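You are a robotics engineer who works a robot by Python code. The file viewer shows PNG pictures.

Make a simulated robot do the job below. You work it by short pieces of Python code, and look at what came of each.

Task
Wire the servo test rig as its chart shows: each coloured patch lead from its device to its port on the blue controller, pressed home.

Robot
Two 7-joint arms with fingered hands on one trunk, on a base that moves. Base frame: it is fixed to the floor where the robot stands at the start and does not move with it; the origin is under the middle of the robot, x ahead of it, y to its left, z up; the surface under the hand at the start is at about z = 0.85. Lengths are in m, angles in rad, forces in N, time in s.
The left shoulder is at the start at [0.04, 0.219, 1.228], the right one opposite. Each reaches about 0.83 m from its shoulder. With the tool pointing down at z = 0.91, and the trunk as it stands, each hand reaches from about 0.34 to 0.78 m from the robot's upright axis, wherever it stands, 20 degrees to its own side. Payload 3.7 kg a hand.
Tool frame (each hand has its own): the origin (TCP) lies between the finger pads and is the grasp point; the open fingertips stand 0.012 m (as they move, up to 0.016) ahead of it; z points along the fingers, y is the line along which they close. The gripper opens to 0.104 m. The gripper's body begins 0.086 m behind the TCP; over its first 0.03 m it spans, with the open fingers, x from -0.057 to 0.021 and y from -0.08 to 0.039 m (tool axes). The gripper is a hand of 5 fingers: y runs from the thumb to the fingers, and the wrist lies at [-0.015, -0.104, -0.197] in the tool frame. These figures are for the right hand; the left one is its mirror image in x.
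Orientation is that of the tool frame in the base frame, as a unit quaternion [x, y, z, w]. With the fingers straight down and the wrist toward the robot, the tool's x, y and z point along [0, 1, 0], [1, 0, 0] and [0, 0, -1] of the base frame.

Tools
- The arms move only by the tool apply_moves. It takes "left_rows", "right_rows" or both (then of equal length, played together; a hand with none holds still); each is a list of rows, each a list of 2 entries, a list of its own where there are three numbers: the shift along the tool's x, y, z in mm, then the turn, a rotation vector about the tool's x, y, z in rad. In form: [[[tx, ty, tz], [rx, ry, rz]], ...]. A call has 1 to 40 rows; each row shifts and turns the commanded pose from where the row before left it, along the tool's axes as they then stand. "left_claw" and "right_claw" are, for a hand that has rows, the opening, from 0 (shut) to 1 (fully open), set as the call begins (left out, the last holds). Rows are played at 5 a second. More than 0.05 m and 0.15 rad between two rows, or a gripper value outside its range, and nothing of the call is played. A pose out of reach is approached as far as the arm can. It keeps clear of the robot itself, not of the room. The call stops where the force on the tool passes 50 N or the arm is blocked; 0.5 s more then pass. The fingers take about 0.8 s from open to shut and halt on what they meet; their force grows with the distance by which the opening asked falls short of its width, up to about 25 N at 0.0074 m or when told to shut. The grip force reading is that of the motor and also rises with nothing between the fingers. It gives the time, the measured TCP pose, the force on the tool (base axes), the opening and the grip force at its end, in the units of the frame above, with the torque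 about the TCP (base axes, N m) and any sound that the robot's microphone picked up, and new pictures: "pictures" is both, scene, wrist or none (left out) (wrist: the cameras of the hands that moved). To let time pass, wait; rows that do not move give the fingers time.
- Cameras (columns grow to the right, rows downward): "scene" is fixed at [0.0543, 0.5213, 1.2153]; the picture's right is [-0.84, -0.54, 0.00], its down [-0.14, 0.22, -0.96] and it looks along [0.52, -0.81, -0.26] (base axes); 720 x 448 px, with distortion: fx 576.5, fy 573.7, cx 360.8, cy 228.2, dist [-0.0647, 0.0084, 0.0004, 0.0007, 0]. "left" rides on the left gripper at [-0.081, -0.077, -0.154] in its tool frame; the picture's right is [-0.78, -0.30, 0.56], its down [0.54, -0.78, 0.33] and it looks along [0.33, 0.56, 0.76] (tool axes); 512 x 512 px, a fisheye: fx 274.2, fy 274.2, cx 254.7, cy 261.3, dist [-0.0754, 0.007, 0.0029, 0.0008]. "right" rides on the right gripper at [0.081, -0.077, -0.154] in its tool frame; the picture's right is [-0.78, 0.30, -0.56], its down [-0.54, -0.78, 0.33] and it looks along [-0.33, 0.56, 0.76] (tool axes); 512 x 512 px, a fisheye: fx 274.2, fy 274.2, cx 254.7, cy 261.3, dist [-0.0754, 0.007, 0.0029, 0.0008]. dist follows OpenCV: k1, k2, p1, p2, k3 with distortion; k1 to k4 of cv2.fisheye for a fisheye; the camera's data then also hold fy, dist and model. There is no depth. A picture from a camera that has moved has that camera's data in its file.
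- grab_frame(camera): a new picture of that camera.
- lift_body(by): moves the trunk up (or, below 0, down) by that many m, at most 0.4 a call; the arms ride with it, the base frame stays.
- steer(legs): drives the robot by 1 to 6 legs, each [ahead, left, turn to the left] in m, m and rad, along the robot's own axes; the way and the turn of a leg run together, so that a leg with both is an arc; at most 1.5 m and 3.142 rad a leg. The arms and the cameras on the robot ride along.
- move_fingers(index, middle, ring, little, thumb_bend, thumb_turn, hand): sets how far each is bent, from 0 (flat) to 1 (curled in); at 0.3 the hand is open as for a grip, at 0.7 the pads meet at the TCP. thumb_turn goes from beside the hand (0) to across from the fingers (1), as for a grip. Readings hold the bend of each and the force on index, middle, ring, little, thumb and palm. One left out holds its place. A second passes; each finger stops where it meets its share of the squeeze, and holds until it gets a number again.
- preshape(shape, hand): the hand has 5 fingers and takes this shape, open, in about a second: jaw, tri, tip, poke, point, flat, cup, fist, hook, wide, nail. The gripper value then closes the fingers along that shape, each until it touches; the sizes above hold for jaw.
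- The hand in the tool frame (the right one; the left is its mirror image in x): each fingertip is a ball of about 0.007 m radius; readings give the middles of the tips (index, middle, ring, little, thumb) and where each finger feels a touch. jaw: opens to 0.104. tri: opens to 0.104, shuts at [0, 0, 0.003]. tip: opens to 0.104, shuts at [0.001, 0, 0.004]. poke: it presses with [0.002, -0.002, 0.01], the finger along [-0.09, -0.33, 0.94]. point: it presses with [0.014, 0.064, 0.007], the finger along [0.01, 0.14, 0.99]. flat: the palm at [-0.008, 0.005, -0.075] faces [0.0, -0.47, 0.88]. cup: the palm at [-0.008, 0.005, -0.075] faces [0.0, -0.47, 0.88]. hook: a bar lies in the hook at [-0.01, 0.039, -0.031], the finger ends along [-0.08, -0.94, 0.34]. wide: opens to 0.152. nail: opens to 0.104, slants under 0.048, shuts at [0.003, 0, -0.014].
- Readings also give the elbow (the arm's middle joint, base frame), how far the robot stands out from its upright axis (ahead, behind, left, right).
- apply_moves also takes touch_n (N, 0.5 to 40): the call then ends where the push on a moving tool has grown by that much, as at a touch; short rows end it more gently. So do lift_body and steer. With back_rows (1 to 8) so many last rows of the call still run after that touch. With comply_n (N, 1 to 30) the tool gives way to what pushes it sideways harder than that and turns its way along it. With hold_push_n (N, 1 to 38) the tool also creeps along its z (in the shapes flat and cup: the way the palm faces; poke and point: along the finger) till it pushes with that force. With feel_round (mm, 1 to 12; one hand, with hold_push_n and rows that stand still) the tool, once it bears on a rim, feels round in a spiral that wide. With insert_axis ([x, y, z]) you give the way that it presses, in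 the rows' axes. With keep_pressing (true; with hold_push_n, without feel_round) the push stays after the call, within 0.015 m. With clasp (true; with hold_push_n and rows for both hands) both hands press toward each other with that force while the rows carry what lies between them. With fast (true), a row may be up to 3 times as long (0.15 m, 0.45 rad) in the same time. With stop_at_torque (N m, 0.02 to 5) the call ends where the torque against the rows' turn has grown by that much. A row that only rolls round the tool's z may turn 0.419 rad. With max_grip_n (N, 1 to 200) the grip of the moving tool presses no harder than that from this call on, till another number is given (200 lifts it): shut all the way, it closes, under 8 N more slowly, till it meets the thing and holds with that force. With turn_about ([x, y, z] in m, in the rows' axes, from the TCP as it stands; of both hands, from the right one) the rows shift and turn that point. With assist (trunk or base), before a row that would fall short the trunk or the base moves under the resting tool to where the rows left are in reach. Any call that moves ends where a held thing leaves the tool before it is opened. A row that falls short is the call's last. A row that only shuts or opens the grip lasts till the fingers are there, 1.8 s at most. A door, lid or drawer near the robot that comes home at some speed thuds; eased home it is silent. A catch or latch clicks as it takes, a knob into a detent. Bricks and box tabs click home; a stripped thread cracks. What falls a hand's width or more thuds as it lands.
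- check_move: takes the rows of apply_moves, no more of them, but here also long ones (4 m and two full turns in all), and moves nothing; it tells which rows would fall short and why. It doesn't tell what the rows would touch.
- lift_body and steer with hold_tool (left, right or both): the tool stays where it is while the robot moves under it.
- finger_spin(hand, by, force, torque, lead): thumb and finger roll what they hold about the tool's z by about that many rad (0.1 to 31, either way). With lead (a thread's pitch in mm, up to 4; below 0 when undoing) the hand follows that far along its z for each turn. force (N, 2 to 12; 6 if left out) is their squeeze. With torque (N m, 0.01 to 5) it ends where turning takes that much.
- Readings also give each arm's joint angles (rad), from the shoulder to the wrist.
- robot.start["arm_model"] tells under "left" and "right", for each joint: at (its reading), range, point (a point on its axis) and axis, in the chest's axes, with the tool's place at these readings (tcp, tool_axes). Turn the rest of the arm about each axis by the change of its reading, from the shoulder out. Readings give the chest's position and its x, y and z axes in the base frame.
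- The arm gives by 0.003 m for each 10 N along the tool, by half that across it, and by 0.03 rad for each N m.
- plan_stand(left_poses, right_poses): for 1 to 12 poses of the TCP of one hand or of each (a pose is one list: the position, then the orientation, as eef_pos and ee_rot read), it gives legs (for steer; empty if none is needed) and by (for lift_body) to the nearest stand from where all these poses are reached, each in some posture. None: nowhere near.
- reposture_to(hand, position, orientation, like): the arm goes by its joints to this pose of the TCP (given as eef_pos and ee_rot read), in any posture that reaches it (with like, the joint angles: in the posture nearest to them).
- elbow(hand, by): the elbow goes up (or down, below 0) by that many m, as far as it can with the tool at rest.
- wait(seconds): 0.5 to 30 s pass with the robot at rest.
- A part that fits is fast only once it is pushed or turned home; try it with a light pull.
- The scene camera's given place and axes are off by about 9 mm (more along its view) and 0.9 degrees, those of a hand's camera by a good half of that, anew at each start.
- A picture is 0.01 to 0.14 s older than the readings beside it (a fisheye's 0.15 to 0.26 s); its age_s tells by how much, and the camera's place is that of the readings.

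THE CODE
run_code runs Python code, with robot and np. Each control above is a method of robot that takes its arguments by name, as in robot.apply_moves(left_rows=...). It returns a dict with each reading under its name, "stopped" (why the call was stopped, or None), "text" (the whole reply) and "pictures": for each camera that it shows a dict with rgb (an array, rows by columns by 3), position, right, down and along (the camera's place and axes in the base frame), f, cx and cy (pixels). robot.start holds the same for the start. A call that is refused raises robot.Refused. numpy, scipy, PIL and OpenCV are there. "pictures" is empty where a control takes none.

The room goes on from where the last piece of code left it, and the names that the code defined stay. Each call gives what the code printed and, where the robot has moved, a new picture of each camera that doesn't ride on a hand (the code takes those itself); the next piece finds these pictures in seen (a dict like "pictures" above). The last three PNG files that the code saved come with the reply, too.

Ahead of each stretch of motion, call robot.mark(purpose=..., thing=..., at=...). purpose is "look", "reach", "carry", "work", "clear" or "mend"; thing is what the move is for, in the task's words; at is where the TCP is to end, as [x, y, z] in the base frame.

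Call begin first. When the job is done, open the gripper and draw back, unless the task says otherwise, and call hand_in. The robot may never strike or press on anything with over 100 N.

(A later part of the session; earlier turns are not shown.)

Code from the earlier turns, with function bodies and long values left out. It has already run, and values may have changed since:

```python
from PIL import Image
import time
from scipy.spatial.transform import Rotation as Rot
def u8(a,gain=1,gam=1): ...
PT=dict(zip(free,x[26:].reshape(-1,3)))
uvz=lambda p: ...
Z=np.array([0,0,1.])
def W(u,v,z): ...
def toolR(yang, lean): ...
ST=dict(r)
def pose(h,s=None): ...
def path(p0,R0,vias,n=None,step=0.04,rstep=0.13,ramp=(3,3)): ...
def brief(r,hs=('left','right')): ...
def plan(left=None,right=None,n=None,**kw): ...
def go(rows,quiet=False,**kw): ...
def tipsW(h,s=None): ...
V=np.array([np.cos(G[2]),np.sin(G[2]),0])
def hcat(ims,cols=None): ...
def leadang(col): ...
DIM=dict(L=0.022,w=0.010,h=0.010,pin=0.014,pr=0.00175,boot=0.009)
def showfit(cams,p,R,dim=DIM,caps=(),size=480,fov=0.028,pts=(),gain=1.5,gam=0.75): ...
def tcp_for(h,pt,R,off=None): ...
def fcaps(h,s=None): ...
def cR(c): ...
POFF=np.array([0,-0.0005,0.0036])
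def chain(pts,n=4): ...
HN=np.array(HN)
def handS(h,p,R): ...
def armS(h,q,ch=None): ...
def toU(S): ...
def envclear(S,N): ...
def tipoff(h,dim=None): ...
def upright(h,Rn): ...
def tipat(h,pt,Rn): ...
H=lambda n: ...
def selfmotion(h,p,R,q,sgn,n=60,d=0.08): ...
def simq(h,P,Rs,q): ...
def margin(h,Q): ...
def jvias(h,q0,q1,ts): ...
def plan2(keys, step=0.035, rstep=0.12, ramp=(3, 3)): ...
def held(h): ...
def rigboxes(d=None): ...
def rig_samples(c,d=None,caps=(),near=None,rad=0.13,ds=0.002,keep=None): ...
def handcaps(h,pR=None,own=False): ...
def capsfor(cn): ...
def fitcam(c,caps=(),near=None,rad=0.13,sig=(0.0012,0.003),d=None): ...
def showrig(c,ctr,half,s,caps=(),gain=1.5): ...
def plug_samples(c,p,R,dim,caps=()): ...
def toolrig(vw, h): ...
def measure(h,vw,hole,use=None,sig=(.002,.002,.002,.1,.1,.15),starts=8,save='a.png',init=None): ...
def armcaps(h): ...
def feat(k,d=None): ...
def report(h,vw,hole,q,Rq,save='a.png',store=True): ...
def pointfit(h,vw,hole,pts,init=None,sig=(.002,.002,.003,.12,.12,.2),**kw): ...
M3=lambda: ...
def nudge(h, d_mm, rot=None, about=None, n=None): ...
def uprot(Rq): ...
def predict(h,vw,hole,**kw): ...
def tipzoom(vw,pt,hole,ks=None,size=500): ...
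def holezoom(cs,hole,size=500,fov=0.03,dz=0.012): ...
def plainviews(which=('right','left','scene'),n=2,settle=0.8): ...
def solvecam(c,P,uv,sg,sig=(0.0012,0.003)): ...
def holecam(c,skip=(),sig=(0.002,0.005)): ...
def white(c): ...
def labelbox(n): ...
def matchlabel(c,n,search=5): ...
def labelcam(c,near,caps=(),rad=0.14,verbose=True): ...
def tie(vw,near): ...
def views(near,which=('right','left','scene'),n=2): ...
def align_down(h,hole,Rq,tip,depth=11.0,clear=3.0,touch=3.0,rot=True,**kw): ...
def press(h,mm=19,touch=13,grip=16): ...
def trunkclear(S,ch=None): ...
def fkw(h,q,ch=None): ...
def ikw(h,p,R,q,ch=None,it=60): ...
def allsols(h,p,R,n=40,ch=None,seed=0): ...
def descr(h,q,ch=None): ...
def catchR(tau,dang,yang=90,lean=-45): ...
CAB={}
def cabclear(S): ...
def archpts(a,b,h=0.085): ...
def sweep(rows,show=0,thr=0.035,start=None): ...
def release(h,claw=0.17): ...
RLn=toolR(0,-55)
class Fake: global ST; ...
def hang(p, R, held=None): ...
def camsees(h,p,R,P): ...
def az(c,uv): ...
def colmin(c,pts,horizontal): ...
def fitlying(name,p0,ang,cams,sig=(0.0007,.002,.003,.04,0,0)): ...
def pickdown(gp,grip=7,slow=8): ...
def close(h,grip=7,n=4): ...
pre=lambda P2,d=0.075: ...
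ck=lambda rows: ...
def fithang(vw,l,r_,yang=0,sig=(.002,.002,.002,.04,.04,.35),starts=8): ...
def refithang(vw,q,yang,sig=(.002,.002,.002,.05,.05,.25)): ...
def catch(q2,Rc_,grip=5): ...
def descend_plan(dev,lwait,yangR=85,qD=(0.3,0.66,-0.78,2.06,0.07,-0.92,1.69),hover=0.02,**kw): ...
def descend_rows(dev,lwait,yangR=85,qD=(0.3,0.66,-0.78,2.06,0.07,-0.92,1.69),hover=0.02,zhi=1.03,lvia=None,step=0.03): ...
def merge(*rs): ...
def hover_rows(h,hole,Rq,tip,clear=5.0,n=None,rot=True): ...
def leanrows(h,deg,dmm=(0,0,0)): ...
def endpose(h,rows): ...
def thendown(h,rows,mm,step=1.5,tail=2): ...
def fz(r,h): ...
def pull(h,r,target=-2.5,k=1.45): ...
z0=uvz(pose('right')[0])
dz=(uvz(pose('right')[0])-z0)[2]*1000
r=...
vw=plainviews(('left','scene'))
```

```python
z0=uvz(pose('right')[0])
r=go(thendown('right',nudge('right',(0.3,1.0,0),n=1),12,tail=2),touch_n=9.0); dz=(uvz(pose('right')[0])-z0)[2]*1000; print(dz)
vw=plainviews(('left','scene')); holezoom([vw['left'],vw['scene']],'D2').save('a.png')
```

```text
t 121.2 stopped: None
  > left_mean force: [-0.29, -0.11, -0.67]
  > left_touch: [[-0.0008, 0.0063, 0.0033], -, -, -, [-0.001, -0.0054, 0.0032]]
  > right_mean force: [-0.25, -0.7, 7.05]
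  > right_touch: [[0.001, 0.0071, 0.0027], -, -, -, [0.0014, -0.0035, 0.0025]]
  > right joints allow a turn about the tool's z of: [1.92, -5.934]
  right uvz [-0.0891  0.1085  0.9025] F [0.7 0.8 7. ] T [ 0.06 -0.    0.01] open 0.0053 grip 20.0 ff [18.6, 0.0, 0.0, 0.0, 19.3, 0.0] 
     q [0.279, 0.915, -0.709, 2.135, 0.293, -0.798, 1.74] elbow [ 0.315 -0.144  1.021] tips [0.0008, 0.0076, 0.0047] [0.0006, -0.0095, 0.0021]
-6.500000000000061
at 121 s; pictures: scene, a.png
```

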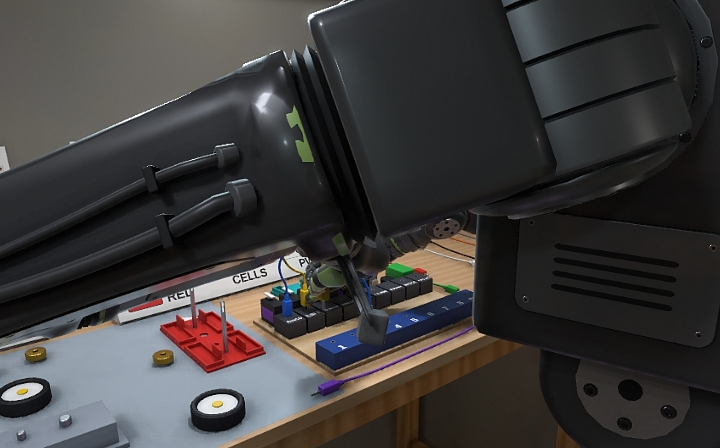

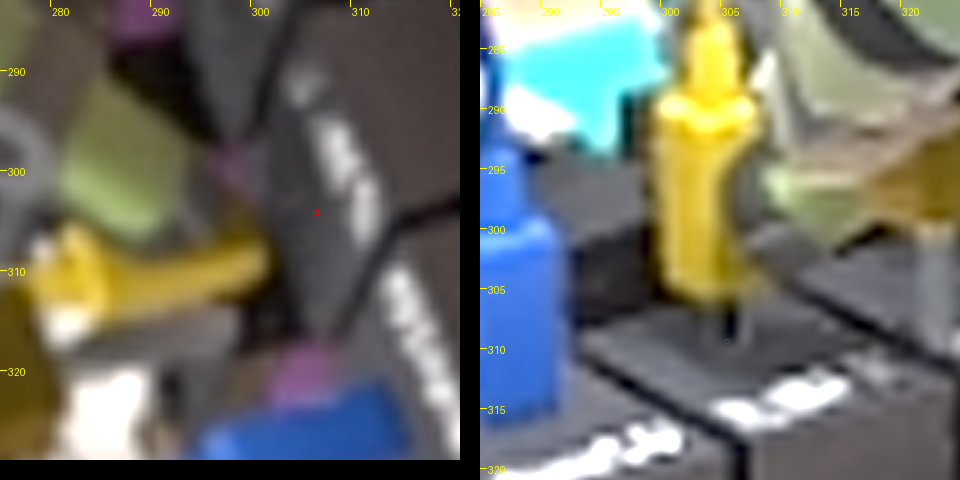

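```python
r=press('right',12,9,20)
if 'snap' in r['text']: r=pull('right',r)
vw=plainviews(('left','scene')); holezoom([vw['left'],vw['scene']],'D2').save('a.png')
```

```text
t 123.3 stopped: stopped in row 8 (right hand): the force on the tool changed by as much as was asked; the commanded pose now lies on the row's line, as far along as the tool got
  > left_touch: [[-0.0005, 0.0059, 0.0035], -, -, -, [-0.0015, -0.0054, 0.0023]]
  > right_touch: [[0.0006, 0.007, 0.0032], -, -, -, [0.0013, -0.004, 0.0028]]
  > right joints allow a turn about the tool's z of: [1.92, -5.934]
  > stopped in row 8 (right hand): the force on the tool changed by as much as was asked; the commanded pose now lies on the row's line, as far along as the tool got
  right uvz [-0.089   0.1072  0.9001] F [ 0.1 -2.2  3.7] T [0.03 0.02 0.04] open 0.005 grip 20.6 ff [18.1, 0.0, 0.1, 0.0, 20.2, 0.0] 
     q [0.269, 0.911, -0.705, 2.129, 0.288, -0.784, 1.735] elbow [ 0.316 -0.147  1.019] tips [0.0011, 0.0081, 0.0027] [0.0012, -0.0084, 0.0037]
went [ 0.1 -1.2 -2.4]
at 123 s; pictures: scene, a.png
```

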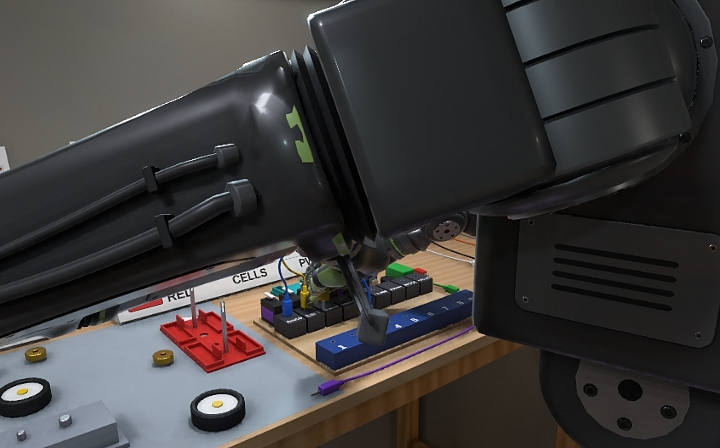

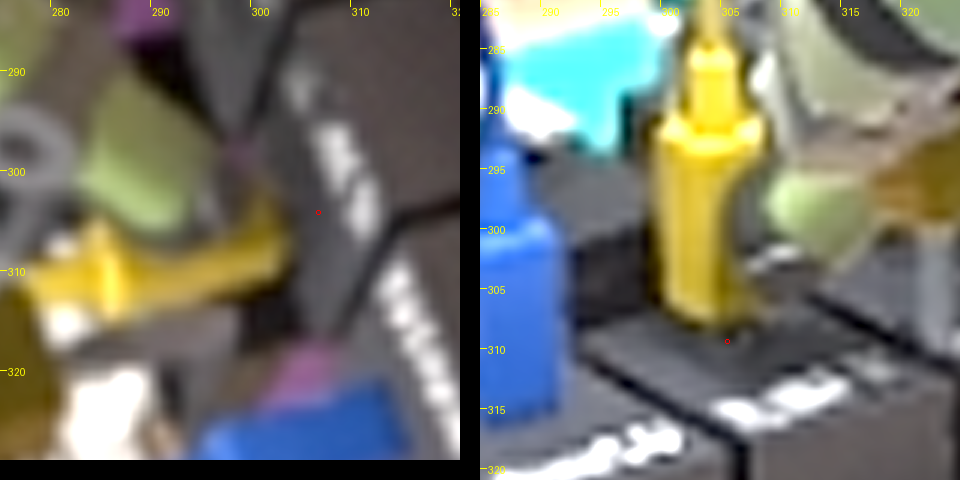

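```python
z0=uvz(pose('right')[0])
r=go(thendown('right',nudge('right',(1.8,0.5,0),n=1),13,tail=2),touch_n=15.0); print((uvz(pose('right')[0])-z0)*1000)
if 'snap' in r['text']: r=pull('right',r)
vw=plainviews(('left','scene')); holezoom([vw['left'],vw['scene']],'D2').save('a.png')
```

```text
t 125.8 stopped: None
  > left_mean force: [-0.14, 0.24, 0.04]
  > left_touch: [[-0.0013, 0.0055, 0.0043], -, -, -, [-0.0016, -0.0053, 0.0026]]
  > right_mean force: [-2.14, 1.07, 14.01]
  > right_touch: [[0.0002, 0.0059, 0.0036], -, -, -, [0.0015, -0.0049, 0.0024]]
  > right joints allow a turn about the tool's z of: [2.094, -5.934]
  > heard: snap
  right uvz [-0.089   0.1085  0.8936] F [ 0.2 -2.4 14.4] T [0.   0.05 0.02] open 0.005 grip 19.5 ff [18.5, 0.0, 0.0, 0.1, 21.7, 0.0] 
     q [0.258, 0.906, -0.703, 2.112, 0.281, -0.764, 1.731] elbow [ 0.314 -0.149  1.017] tips [0.0011, 0.0081, 0.0027] [0.0022, -0.0091, 0.0034]
[ 0.0406  1.2643 -6.5   ]
  from 14.0 N up 11.0: force [-0.25, 2.62, -0.1] rose 2.9 []
  from -0.1 N up 1.7: force [-1.37, 2.23, -2.42] rose 3.3 []
at 128 s; pictures: scene, a.png
```

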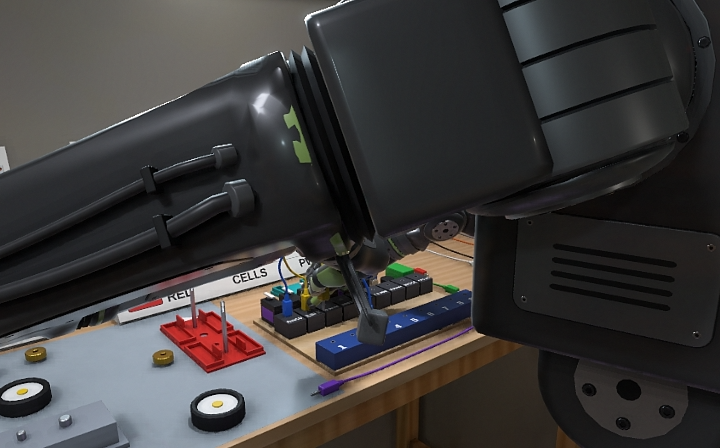

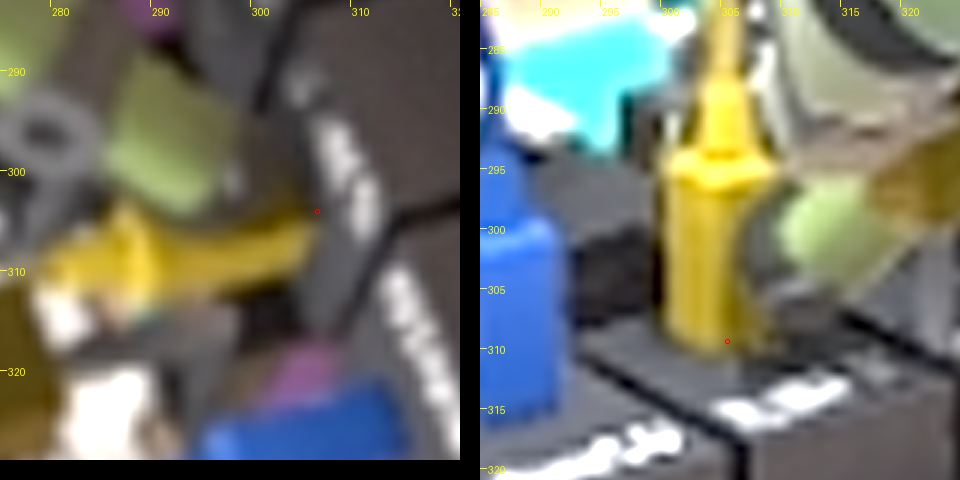

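```python
CAB['yellow']=archpts('D2','C1',0.09)
wa=leadang('white'); RHw=toolR(wa-90,44); pHw=tcp_for('right',np.r_[PT['whiteA'][:2],0.877],RHw,POFF)
for q_ in sorted(allsols('right',pHw-Z*0.02,RHw),key=lambda q:(q[5]>0,q[2])):
    if q_[5]<0: print('   ',descr('right',q_))
p,R=pose('right')
for ob in ((W(.08,.10,.96),toolR(85,-45)),(W(.08,.13,.96),toolR(85,-45)),(W(.08,.12,.96),toolR(75,-35))):
    print('C1 px',camsees('right',*ob,H('C1')))
    rows=plan(right=[(p-R[:,2]*0.025,R),ob],step=0.035); st=sweep(rows,thr=0.01)
    with Fake(st):
        rows2=plan(right=[(pHw+Z*0.05,RHw),(pHw-Z*0.02,RHw)]); sweep(rows2,show=6,thr=0.02)
```

```text
[ 1.19  0.81 -1.61  0.72  1.1  -1.97  1.51] elbow [ 0.24 -0.01  1.13] margin 0.04 clear (0.093, 'chart2') trunk 0.23
    [ 0.91  0.22  0.79  0.72 -1.4  -1.86  0.79] elbow [ 0.11 -0.02  1.04] margin 0.15 clear (0.083, 'bat') trunk 0.15
    [ 1.06  0.13  1.27  0.72 -1.9  -1.66  0.81] elbow [0.08 0.   1.07] margin 0.35 clear (0.093, 'bat') trunk 0.15
C1 px [ 81. 383.]
  rows 9 near: [(0.006, 'r:lead', 'yellow', 'index', 0)]
  end right [ 0.14  1.73 -0.74  2.19 -0.05 -0.2   2.55] elbow [ 0.4  -0.18  1.25] min margin 0.27
   0 True sep 0.279 [ 0.09  1.76 -0.7   2.19  0.   -0.21  2.53]
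   6 True sep 0.380 [-0.5   2.52 -0.44  2.08  0.68 -0.11  2.67]
   12 True sep 0.458 [-0.79  2.54 -0.15  1.62  2.06 -0.94  1.58]
   16 False sep 0.497 [-1.12  2.54  0.02  1.2   2.13 -1.45  1.57]
   17 False sep 0.503 [-1.12  2.54 -0.01  1.24  2.13 -1.45  1.63]
   18 False sep 0.507 [-1.12  2.54 -0.03  1.3   2.13 -1.36  1.67]
   19 False sep 0.511 [-1.12  2.54 -0.05  1.33  2.13 -1.31  1.69]
   20 False sep 0.513 [-1.12  2.54 -0.05  1.35  2.13 -1.28  1.71]
  rows 21 near: [(0.0, 'r:table', 'index', 20)]
  end right [-1.12  2.54 -0.05  1.35  2.13 -1.28  1.71] elbow [0.21 0.   1.31] min margin 0.03
C1 px [ 75. 403.]
  rows 9 near: [(0.006, 'r:lead', 'yellow', 'index', 0)]
  end right [ 0.05  1.64 -0.56  2.09  0.56 -0.2   1.92] elbow [ 0.4  -0.18  1.23] min margin 0.30
   0 True sep 0.293 [ 0.04  1.66 -0.54  2.09  0.6  -0.21  1.91]
   6 True sep 0.386 [-0.36  2.17 -0.27  2.03  1.33 -0.47  1.81]
   12 True sep 0.460 [-0.79  2.44 -0.04  1.6   1.95 -1.05  1.62]
   16 False sep 0.497 [-1.12  2.54  0.02  1.2   2.13 -1.45  1.57]
   17 False sep 0.503 [-1.12  2.54 -0.01  1.24  2.13 -1.45  1.63]
   18 False sep 0.507 [-1.12  2.54 -0.03  1.3   2.13 -1.36  1.67]
   19 False sep 0.511 [-1.12  2.54 -0.05  1.33  2.13 -1.31  1.69]
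   20 False sep 0.513 [-1.12  2.54 -0.05  1.35  2.13 -1.28  1.71]
  rows 21 near: [(0.0, 'r:table', 'index', 20)]
  end right [-1.12  2.54 -0.05  1.35  2.13 -1.28  1.71] elbow [0.21 0.   1.31] min margin 0.03
C1 px [ 59. 418.]
  rows 9 near: [(0.006, 'r:lead', 'yellow', 'index', 0)]
  end right [ 0.09  1.59 -0.5   2.27  0.5  -0.67  2.  ] elbow [ 0.4  -0.17  1.21] min margin 0.23
   0 True sep 0.289 [ 0.09  1.61 -0.5   2.26  0.54 -0.68  1.99]
   6 True sep 0.395 [ 0.28  1.35 -0.29  2.03  0.97 -1.58  1.58]
   12 True sep 0.476 [ 1.43  1.15 -1.61  1.41  1.17 -1.98  1.64]
   18 True sep 0.513 [ 1.34  0.78 -2.01  0.72  1.4  -1.86  1.55]
  rows 19 near: [(0.0, 'r:table', 'index', 18)]
  end right [ 1.34  0.78 -2.01  0.72  1.4  -1.86  1.55] elbow [ 0.24 -0.    1.15] min margin 0.03
at 128 s; pictures: none, as the robot has not moved
```

```python
def search(h,mk,lo,hi,secs=25,endf=None,seed=0,step=0.04,top=4,envw=True):
    rs=np.random.RandomState(seed); lo=np.array(lo,float); hi=np.array(hi,float); res=[]; t0=time.time(); q0=np.array(ST[h+'_joint angles'])
    while time.time()-t0<secs:
        x=rs.uniform(lo,hi) if len(res)<25 or rs.rand()<0.3 else np.clip(max(res,key=lambda a:a[0])[1]+rs.randn(len(lo))*(hi-lo)*0.12,lo,hi)
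        P,Rs=path(*pose(h),mk(x),step=step); Q,ok=simq(h,P,Rs,q0)
        if not ok: continue
        mg=margin(h,Q[2:]).min(); dq=np.abs(np.diff(Q,axis=0)).max()
        sc=min(mg,0.25)*20-len(P)*0.15-max(0,dq-0.25)*8+(endf(Q[-1]) if endf else 0); res.append((sc,x,mg,len(P),dq,Q[-1]))
    res.sort(key=lambda a:-a[0])
    for a in res[:top]: print('  sc %.2f'%a[0],np.round(a[1],3),'margin %.2f rows %d dq %.2f'%a[2:5],np.round(a[5],2))
    return res[0][1] if res else None
OBS_R=toolR(78,-38)
rows=plan(right=[(p-R[:,2]*0.025,R),(W(.07,.115,.96),OBS_R)],step=0.035); st=sweep(rows,thr=0.01); print(camsees('right',W(.07,.115,.96),OBS_R,H('C1')))
with Fake(st):
    mk=lambda x:[(W(*x[:3]),toolR(*x[3:])),(pHw+Z*0.03,RHw),(pHw-Z*0.02,RHw)]
    x=search('right',mk,[.12,.08,.93,20,-30],[.33,.22,1.03,80,45])
    st2=sweep(plan(right=mk(x)),show=4)
```

```text
rows 8 near: [(0.007, 'r:lead', 'yellow', 'index', 0)]
  end right [ 0.05  1.6  -0.5   2.26  0.45 -0.56  2.05] elbow [ 0.4  -0.17  1.22] min margin 0.24
[ 70. 410.]
  sc -2.40 [  0.12    0.117   0.93   51.758 -11.669] margin 0.03 rows 20 dq 0.25 [ 1.32  0.79 -1.95  0.72  1.35 -1.88  1.55]
  sc -2.40 [  0.12    0.111   0.93   45.998 -13.649] margin 0.03 rows 20 dq 0.25 [ 1.32  0.79 -1.95  0.72  1.35 -1.88  1.55]
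  sc -2.40 [  0.12    0.137   0.93   42.436 -17.117] margin 0.03 rows 20 dq 0.24 [ 1.32  0.79 -1.95  0.72  1.35 -1.88  1.55]
  sc -2.40 [  0.12    0.119   0.93   51.894 -12.407] margin 0.03 rows 20 dq 0.25 [ 1.32  0.79 -1.95  0.72  1.35 -1.88  1.55]
   0 True sep 0.273 [ 0.05  1.59 -0.49  2.27  0.47 -0.62  2.02]
   4 True sep 0.301 [ 0.23  1.28 -0.49  2.31  0.51 -1.35  1.84]
   8 True sep 0.349 [ 0.51  1.04 -0.6   2.11  0.54 -1.95  1.74]
   12 True sep 0.421 [ 1.25  1.12 -1.46  1.67  1.02 -1.98  1.87]
   16 True sep 0.501 [ 1.46  0.9  -1.95  0.94  1.32 -1.98  1.59]
   19 True sep 0.513 [ 1.32  0.79 -1.95  0.72  1.35 -1.88  1.55]
  rows 20 near: [(0.0, 'r:table', 'index', 19), (0.028, 'r:wheel', 'cam', 19), (0.031, 'r:bat', 'index', 7)]
  end right [ 1.32  0.79 -1.95  0.72  1.35 -1.88  1.55] elbow [ 0.24 -0.    1.15] min margin 0.03
at 128 s; pictures: none, as the robot has not moved
```

```python
robot.mark(purpose='clear',thing='yellow patch lead at LIFT',at=list(map(float,W(.07,.115,.96))))
r=release('right',0.15); print(r['right_opening'],r['right_finger forces'])
p,R=pose('right')
rows=plan(right=[(p-R[:,2]*0.025,R),(W(.07,.115,.96),OBS_R)],step=0.035); print(ck(rows))
r=go(rows,quiet=True); print(r['right_joint angles'],r['left_fingertips'][0],r['left_fingertips'][4])
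def leftfit(vw,hole,sig=(.001,.001,.0015,.1,.08,.12)):
    vw['left']['caps']=fcaps('left'); return measure('left',vw,hole,use=['left'],sig=sig,starts=5,save=None)
vw=plainviews(('left',)); leftfit(vw,'C1')
pT,RT=tipat('left',H('C1')+Z*0.008,RLn)
rows=plan(left=[(pT+Z*0.02,RT),(pT,RT)],step=0.02); sweep(rows,thr=0.015)
robot.mark(purpose='carry',thing='yellow patch lead to port 1',at=list(map(float,pT)))
r=go(rows,quiet=True)
vw=views(H('C1'),('left','right'))
q,Rq,tip=leftfit(vw,'C1'); report('left',vw,'C1',q,Rq)
tipzoom(vw,tip+Z*0.002,'C1',['left','right']).save('b.png')
```

```text
0.0145 [0.6, 0.1, 0.0, 0.0, 0.1, 0.0]
every row is in reach
[0.073, 1.616, -0.52, 2.272, 0.438, -0.571, 2.061] [-0.0014, 0.0111, 0.0043] [0.0002, -0.0111, 0.0033]
left plug: change [ 0.2 -0.4  0.6] [ 2.5 -2.1 -7.3] score -245 | axis [-0.049 -0.033 -0.998] | tip-hole mm [-31.3 -26.2  62.6] | in tool [-2.5  1.1  4.9] [-0.8  -0.05  0.6 ]
  rows 7 near: [(-0.001, 'l:lead', 'yellow', 'index', 3)]
  end left [ 1.    0.54 -1.66  2.2   0.08 -0.75 -0.08] elbow [-0.53 -0.22  1.06] min margin 0.13
  cam [ 0.4  0.  -0.2  1.3  0.3 -0.5] C1(0.90 -0.7,0.4 r0.0) C2(0.96 -0.7,0.3 r0.1) C3(0.96 -0.5,0.3 r0.1) C4(0.96 -0.5,0.4 r0.0) C5(0.90 -0.5,0.7 r0.3) D1(0.91 -0.6,0.3 r0.1) D3(0.85 -0.4,0.8 r0.5)
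  cam [-1.6 -0.3  0.4 -0.6  0.3  3.4] C1(0.95 1.4,1.3 r0.0) C2(0.96 1.9,1.3 r0.3) C3(0.96 1.8,1.3 r0.1) C4(0.97 2.2,1.2 r0.1) C5(0.96 2.3,0.8 r0.1) D1(0.97 0.8,0.8 r0.3) D2(0.96 1.2,0.8 r0.1) D3(0.98 1.3,0.8 r0.1)
left plug: change [-0.  -0.2  0. ] [ 2.3 -4.  -0.1] score -182 | axis [-0.036 -0.073 -0.997] | tip-hole mm [-0.7 -2.5  4.6] | in tool [-2.5  0.8  4.9] [-0.84 -0.09  0.54]
left axis [-0.036 -0.073 -0.997] | tip-hole mm [-0.7 -2.5  4.6] | in tool [-2.5  0.8  4.9] [-0.84 -0.09  0.54] y [-0.04  0.99  0.09]
at 134 s; pictures: scene, a.png, b.png
```

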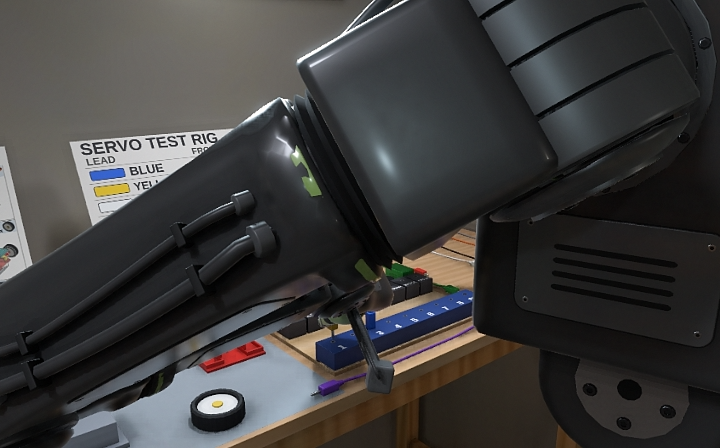

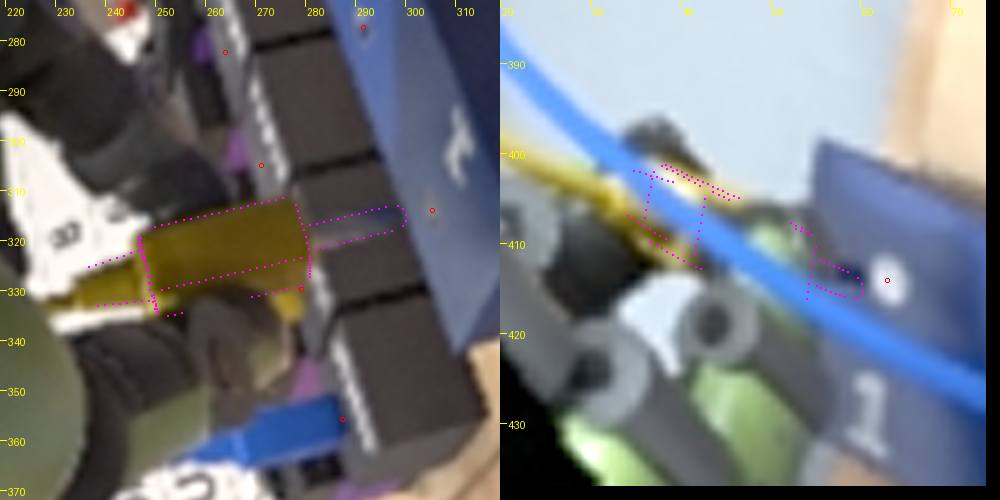

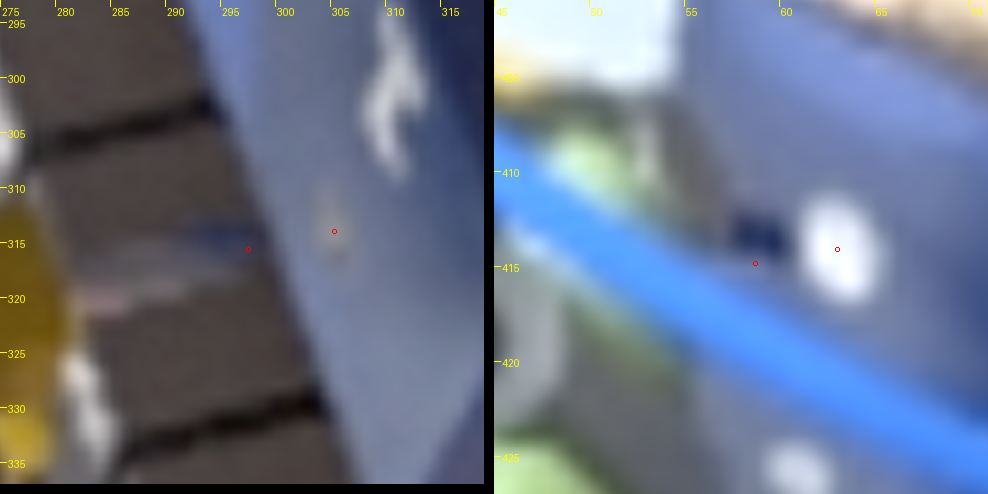

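```python
q,Rq,tip=pointfit('left',vw,'C1',[('left','tip',(297.5,315.8),.4),('left','neck',(280.3,319.3),.6),('left','rear',(248.5,326),.6),('left','boot',(234.3,329.5),.6),('right','tip',(59.0,414.0),.45),('right','rear',(39.2,406.8),1.0)],init=(q,Rq),save=None)
robot.mark(purpose='work',thing='yellow patch lead into port 1',at=list(map(float,H('C1')+Z*0.015)))
r=align_down('left','C1',Rq,tip,depth=10.5,rot=False)
vw=views(H('C1'),('left','right'))
q,Rq,tip=leftfit(vw,'C1'); report('left',vw,'C1',q,Rq)
```

```text
resid [('l', 'tip', [(0.0), (-0.0)]), ('l', 'neck', [(-0.9), (0.6)]), ('l', 'rear', [(-0.3), (0.5)]), ('l', 'boot', [(1.1), (-0.5)]), ('r', 'tip', [(0.2), (0.2)]), ('r', 'rear', [(0.1), (0.3)])]
left axis [-0.038 -0.034 -0.999] | tip-hole mm [-0.4 -1.6  4.7] | in tool [-2.5  1.2  4.9] [-0.82 -0.09  0.57] y [-0.04  1.    0.09]
t 136.7 stopped: stopped in row 12 (left hand): the force on the tool changed by as much as was asked; the commanded pose now lies on the row's line, as far along as the tool got
  > left_touch: [[-0.0008, 0.006, 0.0039], -, -, -, [-0.0011, -0.0046, 0.0024]]
  > left joints allow a turn about the tool's z of: [1.92, -1.745]
  > stopped in row 12 (left hand): the force on the tool changed by as much as was asked; the commanded pose now lies on the row's line, as far along as the tool got
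  left uvz [-0.1277 -0.001   0.9058] F [ 0.4 -0.3 -0.4] T [-0.01  0.02  0.02] open 0.0044 grip 5.4 ff [5.6, 0.0, 0.0, 0.1, 5.9, 0.1] 
     q [0.962, 0.534, -1.653, 2.171, 0.051, -0.735, -0.089] elbow [-0.524 -0.225  1.048] tips [-0.0014, 0.0111, 0.0043] [0.0002, -0.0111, 0.0033]
tip now (by arm) mm [ 1.   0.1 -5.4]
  cam [ 0.2  0.5 -0.3  1.9  0.2  0.7] C1(0.88 -0.3,-0.6 r0.3) C2(0.96 -0.4,-0.2 r0.0) C3(0.94 -0.7,-0.3 r0.4) C4(0.96 -0.1,0.3 r0.3) C5(0.94 -0.4,0.3 r0.2) D1(0.86 -0.1,0.9 r0.9)
  cam [-1.3 -0.3  0.5 -0.7  0.2  3.4] C2(0.92 1.8,1.2 r0.5) C3(0.96 1.6,1.2 r0.1) C4(0.97 1.8,1.1 r0.1) C5(0.96 1.9,1.1 r0.2) D1(0.97 0.7,0.8 r0.2) D2(0.96 0.9,0.8 r0.1) D3(0.98 0.9,0.8 r0.3)
left plug: change [-0.1 -0.5  0.2] [-0.2 -1.5  0.1] score -167 | axis [-0.032 -0.061 -0.998] | tip-hole mm [-0.7 -1.  -6.2] | in tool [-2.7  0.7  4.9] [-0.83 -0.08  0.55]
left axis [-0.032 -0.061 -0.998] | tip-hole mm [-0.7 -1.  -6.2] | in tool [-2.7  0.7  4.9] [-0.83 -0.08  0.55] y [-0.04  1.    0.09]
at 137 s; pictures: scene, a.png
```

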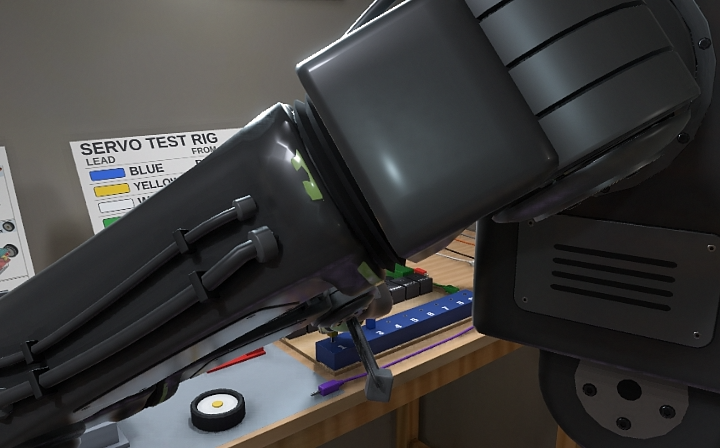

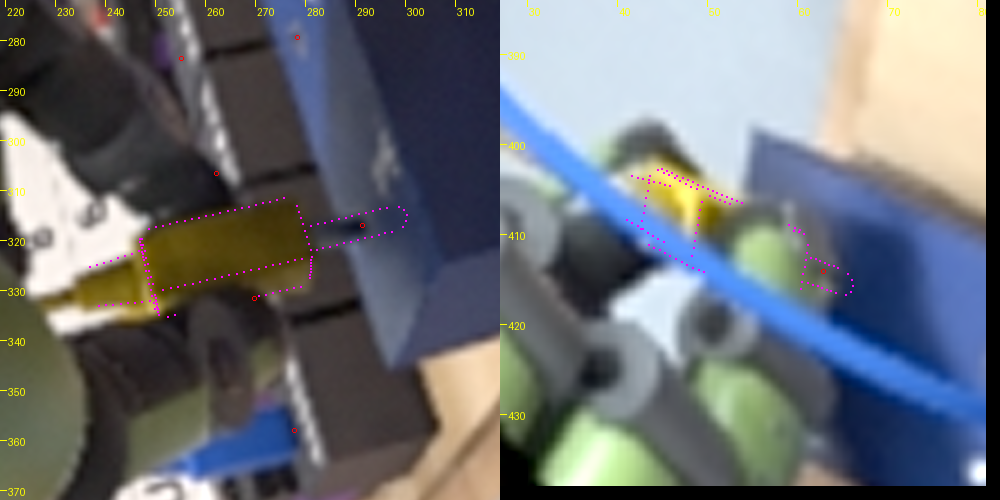

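```python
r=press('left',18.5,17,16)
if 'snap' in r['text']: r=pull('left',r,k=1.55)
vw=plainviews(('left','scene')); holezoom([vw['left'],vw['scene']],'C1').save('a.png')
```

```text
t 140.1 stopped: None
  > left_mean force: [-1.78, 1.58, 12.21]
  > left_touch: [[-0.0009, 0.0056, 0.0039], -, -, -, [0.0003, -0.0053, 0.0034]]
  > right_mean force: [0.06, -0.06, -0.06]
  > left joints allow a turn about the tool's z of: [1.92, -1.396]
  > heard: snap
  left uvz [-0.1277 -0.0018  0.8948] F [-0.6 -2.5 12.6] T [ 0.01 -0.03  0.03] open 0.0038 grip 16.2 ff [15.9, 0.0, 0.0, 0.0, 16.7, 0.0] 
     q [0.925, 0.538, -1.651, 2.142, 0.007, -0.698, -0.091] elbow [-0.525 -0.232  1.041] tips [-0.0011, 0.0103, 0.0034] [0.0009, -0.011, 0.0024]
went [  1.1  -0.2 -10. ]
  from 12.2 N up 9.5: force [-0.38, -0.9, 0.3] rose 3.4 []
  from 0.3 N up 1.8: force [-2.11, -1.16, -3.77] rose 3.9 []
at 143 s; pictures: scene, a.png
```

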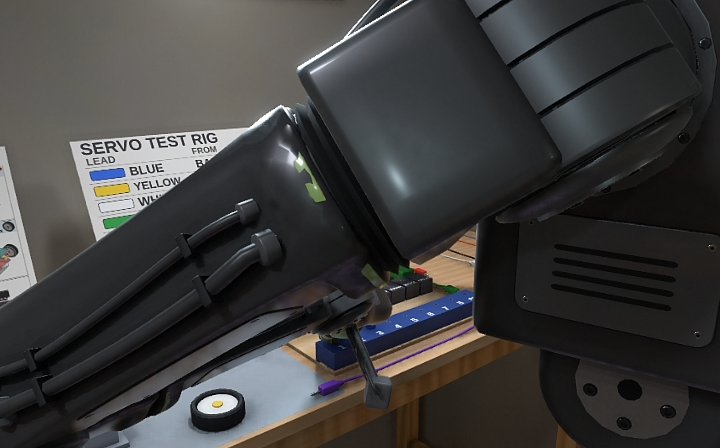

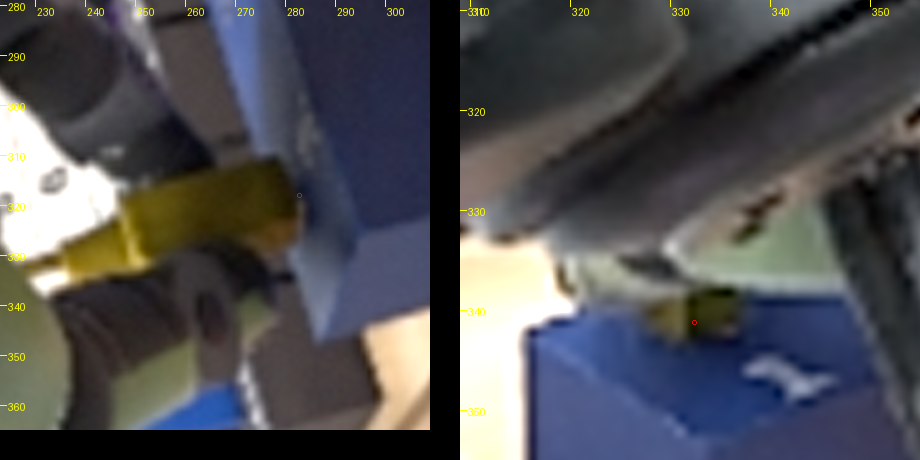

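```python
import inspect, types
names=[k for k,v in globals().items() if isinstance(v,types.FunctionType)]
p,R=pose('left'); print(uvz(p),np.round(M3()@R,2))
robot.mark(purpose='clear',thing='yellow lead in controller port 1',at=[float(x) for x in W(.05,.02,1.04)])
r=release('left',0.15); brief(r,['left'])
p,R=pose('left')
vl=[(p-V*0.008+Z*0.007,R),(p-V*0.032+Z*0.016,R),(W(-.09,-.06,.97),RLn),(W(0,-.04,1.03),RLn),(W(.05,.02,1.04),RLn)]
vr=[(W(.12,.117,.96),toolR(50,-12)),(pHw+Z*.03,RHw),(pHw,RHw)]
print(uvz(pHw))
rows=plan(left=vl,right=vr,step=0.03)
st=sweep(rows,show=4); print(ck(rows))
```

```text
[-0.1297 -0.0013  0.8984] [[-0.04  1.    0.03]
 [ 0.6   0.    0.8 ]
 [ 0.8   0.05 -0.6 ]]
t 143.6 stopped: None
  > left joints allow a turn about the tool's z of: [1.92, -1.571]
  left uvz [-0.1298  0.0007  0.8954] F [ 0.3 -0.2  1.2] T [0.   0.02 0.  ] open 0.0127 grip 0.1 ff [0.1, 0.0, 0.0, 0.0, 0.0, 0.0] 
     q [0.937, 0.539, -1.651, 2.147, 0.028, -0.707, -0.094] elbow [-0.524 -0.231  1.043] tips [0.0003, 0.0154, 0.0047] [-0.0011, -0.016, 0.0029]
[0.3149 0.1294 0.8796]
   0 True sep 0.243 [ 0.94  0.53 -1.65  2.15  0.03 -0.72 -0.09] [ 0.07  1.6  -0.51  2.27  0.46 -0.62  2.04]
   4 True sep 0.277 [ 0.93  0.53 -1.66  2.34  0.01 -0.92 -0.1 ] [ 0.27  1.3  -0.46  2.34  0.57 -1.39  1.85]
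   8 True sep 0.288 [ 1.    0.29 -1.61  2.4   0.11 -1.23 -0.12] [ 0.69  1.11 -0.73  2.15  0.67 -1.98  1.84]
   12 True sep 0.304 [ 1.07  0.05 -1.53  2.28  0.22 -1.35 -0.11] [ 1.44  1.14 -1.62  1.71  1.1  -1.98  1.92]
   16 True sep 0.326 [ 1.12 -0.11 -1.47  2.03  0.3  -1.27 -0.16] [ 1.5   0.91 -1.98  0.99  1.34 -1.98  1.62]
   19 True sep 0.328 [ 1.14 -0.15 -1.46  1.92  0.32 -1.21 -0.19] [ 1.38  0.82 -1.99  0.8   1.37 -1.91  1.57]
  rows 20 near: [(-0.0, 'l:lead', 'yellow', 'index', 0), (0.009, 'l:ctrl', 'thumb', 0), (0.02, 'r:table', 'index', 19), (0.024, 'l:trunk', 11)]
  end left [ 1.14 -0.15 -1.46  1.92  0.32 -1.21 -0.19] elbow [-0.34 -0.11  1.08] min margin 0.11
  end right [ 1.38  0.82 -1.99  0.8   1.37 -1.91  1.57] elbow [ 0.25 -0.    1.16] min margin 0.03
  sep [0.24 0.27 0.28 0.29 0.3  0.32 0.33]
every row is in reach
at 144 s; pictures: scene
```

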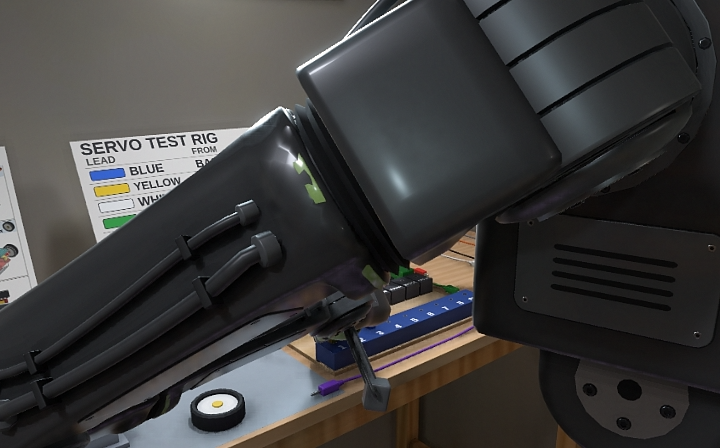

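```python
def rowclear(rows,h):
    p,R=pose(h); out=[]
    for t,rv in rows[h+'_rows']:
        p=p+R@np.array(t)/1000; R=R@Rot.from_rotvec(rv).as_matrix(); d,k,j=cabclear(handS(h,p,R)); out.append((d,k[:2],str(HN[j])[:3]))
    return out
print(rowclear(rows,'left')[:12]); print(rowclear(rows,'right')[:6])
ok=all(d[0]>-0.001 for d in rowclear(rows,'left'))
if ok:
    robot.mark(purpose='reach',thing='white lead',at=[float(x) for x in pHw])
    r=go(rows,right_claw=0.25)
    vw=plainviews()
    qw,Rw,aw=fitlying('white',PT['whiteA'],leadang('white')+180,[vw['right']])
    hcat(showfit([vw['right'],vw['left'],vw['scene']],qw,Rw,DIM,size=500,fov=0.03,gain=1.1,pts=tipsW('right')[[0,4]])).save('a.png')
    hcat([Image.fromarray(u8(vw[k]['rgb'])) for k in('right','left')]).save('b.png')
```

```text
[(-0.0, 'ye', 'ind'), (0.003, 'ye', 'ind'), (0.013, 'ye', 'ind'), (0.027, 'ye', 'ind'), (0.036, 'ye', 'thu'), (0.044, 'ye', 'thu'), (0.053, 'ye', 'thu'), (0.056, 'bl', 'ind'), (0.058, 'bl', 'ind'), (0.062, 'bl', 'thu'), (0.065, 'bl', 'thu'), (0.071, 'bl', 'thu')]
[(0.159, 'ye', 'thu'), (0.161, 'ye', 'thu'), (0.166, 'bl', 'thu'), (0.171, 'bl', 'thu'), (0.173, 'bl', 'cam'), (0.168, 'bl', 'cam')]
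t 148.7 stopped: None
  > left joints allow a turn about the tool's z of: [1.222, -1.047]
  > right joints allow a turn about the tool's z of: [0.349, -2.443]
  left uvz [0.0513 0.0184 1.0405] F [ 0.  -0.1  0. ] T [ 0.03  0.01 -0.01] open 0.0128 grip 0.1 ff [0.0, 0.0, 0.0, 0.0, 0.1, 0.1] 
     q [1.258, -0.134, -1.531, 1.944, 0.353, -1.182, -0.051] elbow [-0.343 -0.101  1.114] tips [0.0003, 0.0154, 0.0047] [0.0001, -0.016, 0.0031]
  right uvz [0.3135 0.1326 0.88  ] F [-1.   0.  -0.7] T [-0.02 -0.02  0.01] open 0.027 grip 0.1 ff [0.0, 0.1, 0.1, 0.1, 0.0, 0.0] 
     q [1.363, 0.846, -1.901, 0.845, 1.304, -1.944, 1.587] elbow [ 0.253 -0.005  1.161] tips [-0.0009, 0.0198, 0.0045] [-0.0001, -0.0209, 0.0038]
white moved [ 1.4 -0.1  3.6] [0.3144 0.1234 0.8566] ang -92.4 score -112 pinch [0.314  0.1278 0.8777]
at 149 s; pictures: scene, a.png, b.png
```

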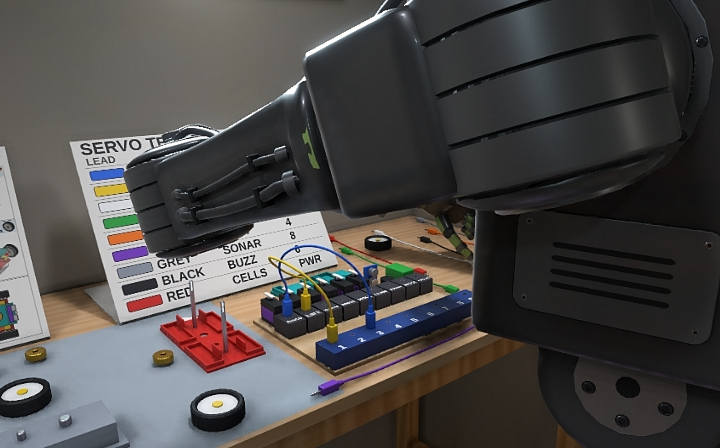

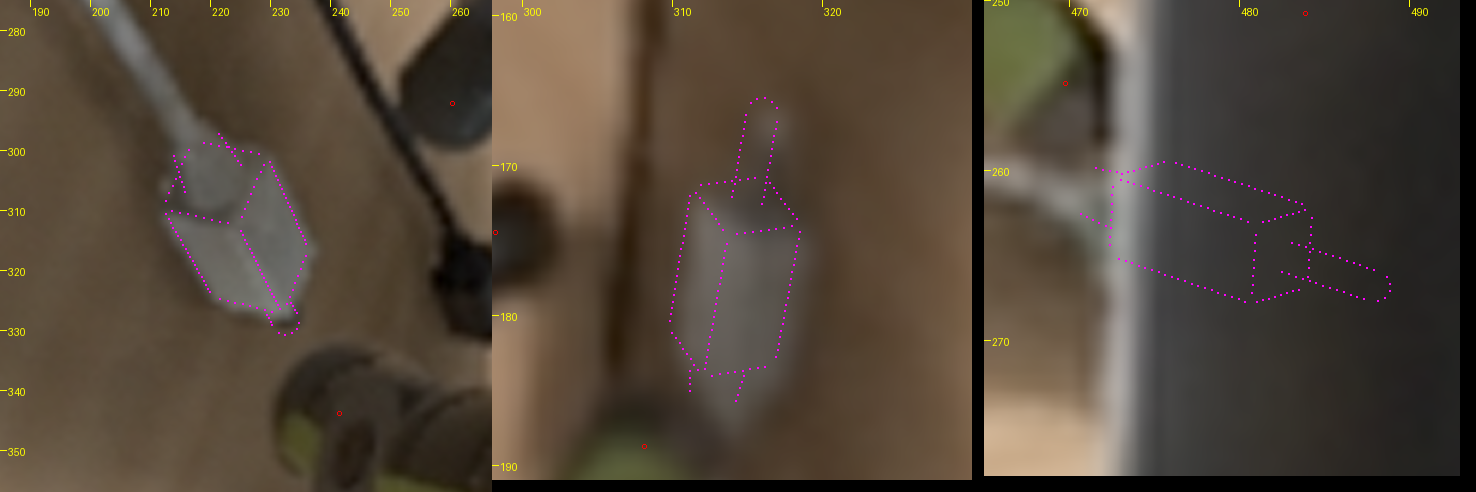

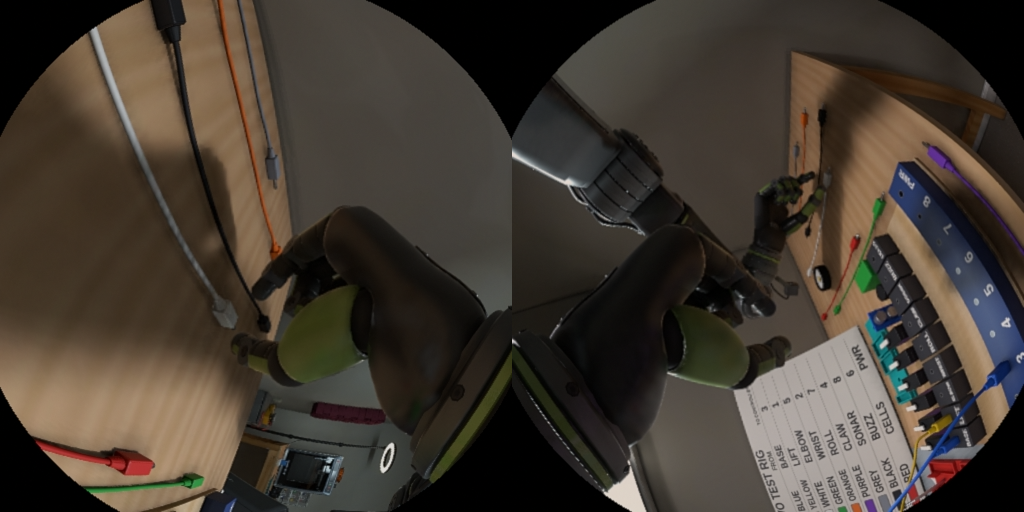

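```python
qw2,Rw2,aw2=fitlying('white',qw,aw,[vw['right'],vw['left']],sig=(.0005,.002,.003,.04,0,0))
gp=(uvz(qw)+uvz(qw2))/2+np.array([0,.0018,0]); print(gp)
r=pickdown(gp); r=close('right',20,5); brief(r,['right'])
vw=plainviews(('right','left'))
p,R=pose('right'); vw['right']['caps']=fcaps('right')
hcat(showfit([vw['right'],vw['left']],qw2,Rw2,DIM,size=500,fov=0.03,gain=1.3,pts=tipsW('right')[[0,4]])).save('a.png')
print('in tool',np.round(R.T@(qw2-p)*1000,1),np.round(R.T@Rw2,2))
```

```text
white moved [ 1.2 -0.1  0.1] [0.3145 0.1232 0.8564] ang -92.9 score -166 pinch [0.314  0.1278 0.8777]
[0.3145 0.1251 0.8565]
stopped in row 10 (right hand): the force on the tool changed by as much as was asked; the commanded pose now lies on the row's line, as far along as the tool got [] tips [array([0.3343, 0.1243, 0.8581]), array([0.2936, 0.1255, 0.858 ])]
right open 0.0114 ff [8.2, 0.1, 0.0, 0.0, 7.6, 0.0] tips [0.001, 0.0112, 0.0026] [0.0002, -0.0099, 0.0023] F [-0.11, 0.21, 0.51] ['right_touch: [[0.0012, 0.0068, 0.0036], -, -, -, [0.0005, -0.0049, 0.0026]]']
t 153.2 stopped: None
  > left_mean force: [-0.03, -0.02, 0.01]
  > right_mean force: [-0.11, 0.21, 0.51]
  > right_touch: [[0.0012, 0.0068, 0.0036], -, -, -, [0.0005, -0.0049, 0.0026]]
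  > right joints allow a turn about the tool's z of: [0.175, -2.443]
  right uvz [0.3146 0.1281 0.861 ] F [ 1.  -0.3  1. ] T [-0.01 -0.02  0.02] open 0.0114 grip 9.3 ff [8.2, 0.1, 0.0, 0.0, 7.6, 0.0] 
     q [1.316, 0.831, -1.89, 0.815, 1.306, -1.911, 1.592] elbow [ 0.252 -0.008  1.148] tips [0.001, 0.0112, 0.0026] [0.0002, -0.0099, 0.0023]
in tool [-0.5  0.1  6.4] [[-0.69  0.03 -0.72]
 [ 0.   -1.   -0.05]
 [-0.72 -0.04  0.69]]
at 153 s; pictures: scene, a.png
```

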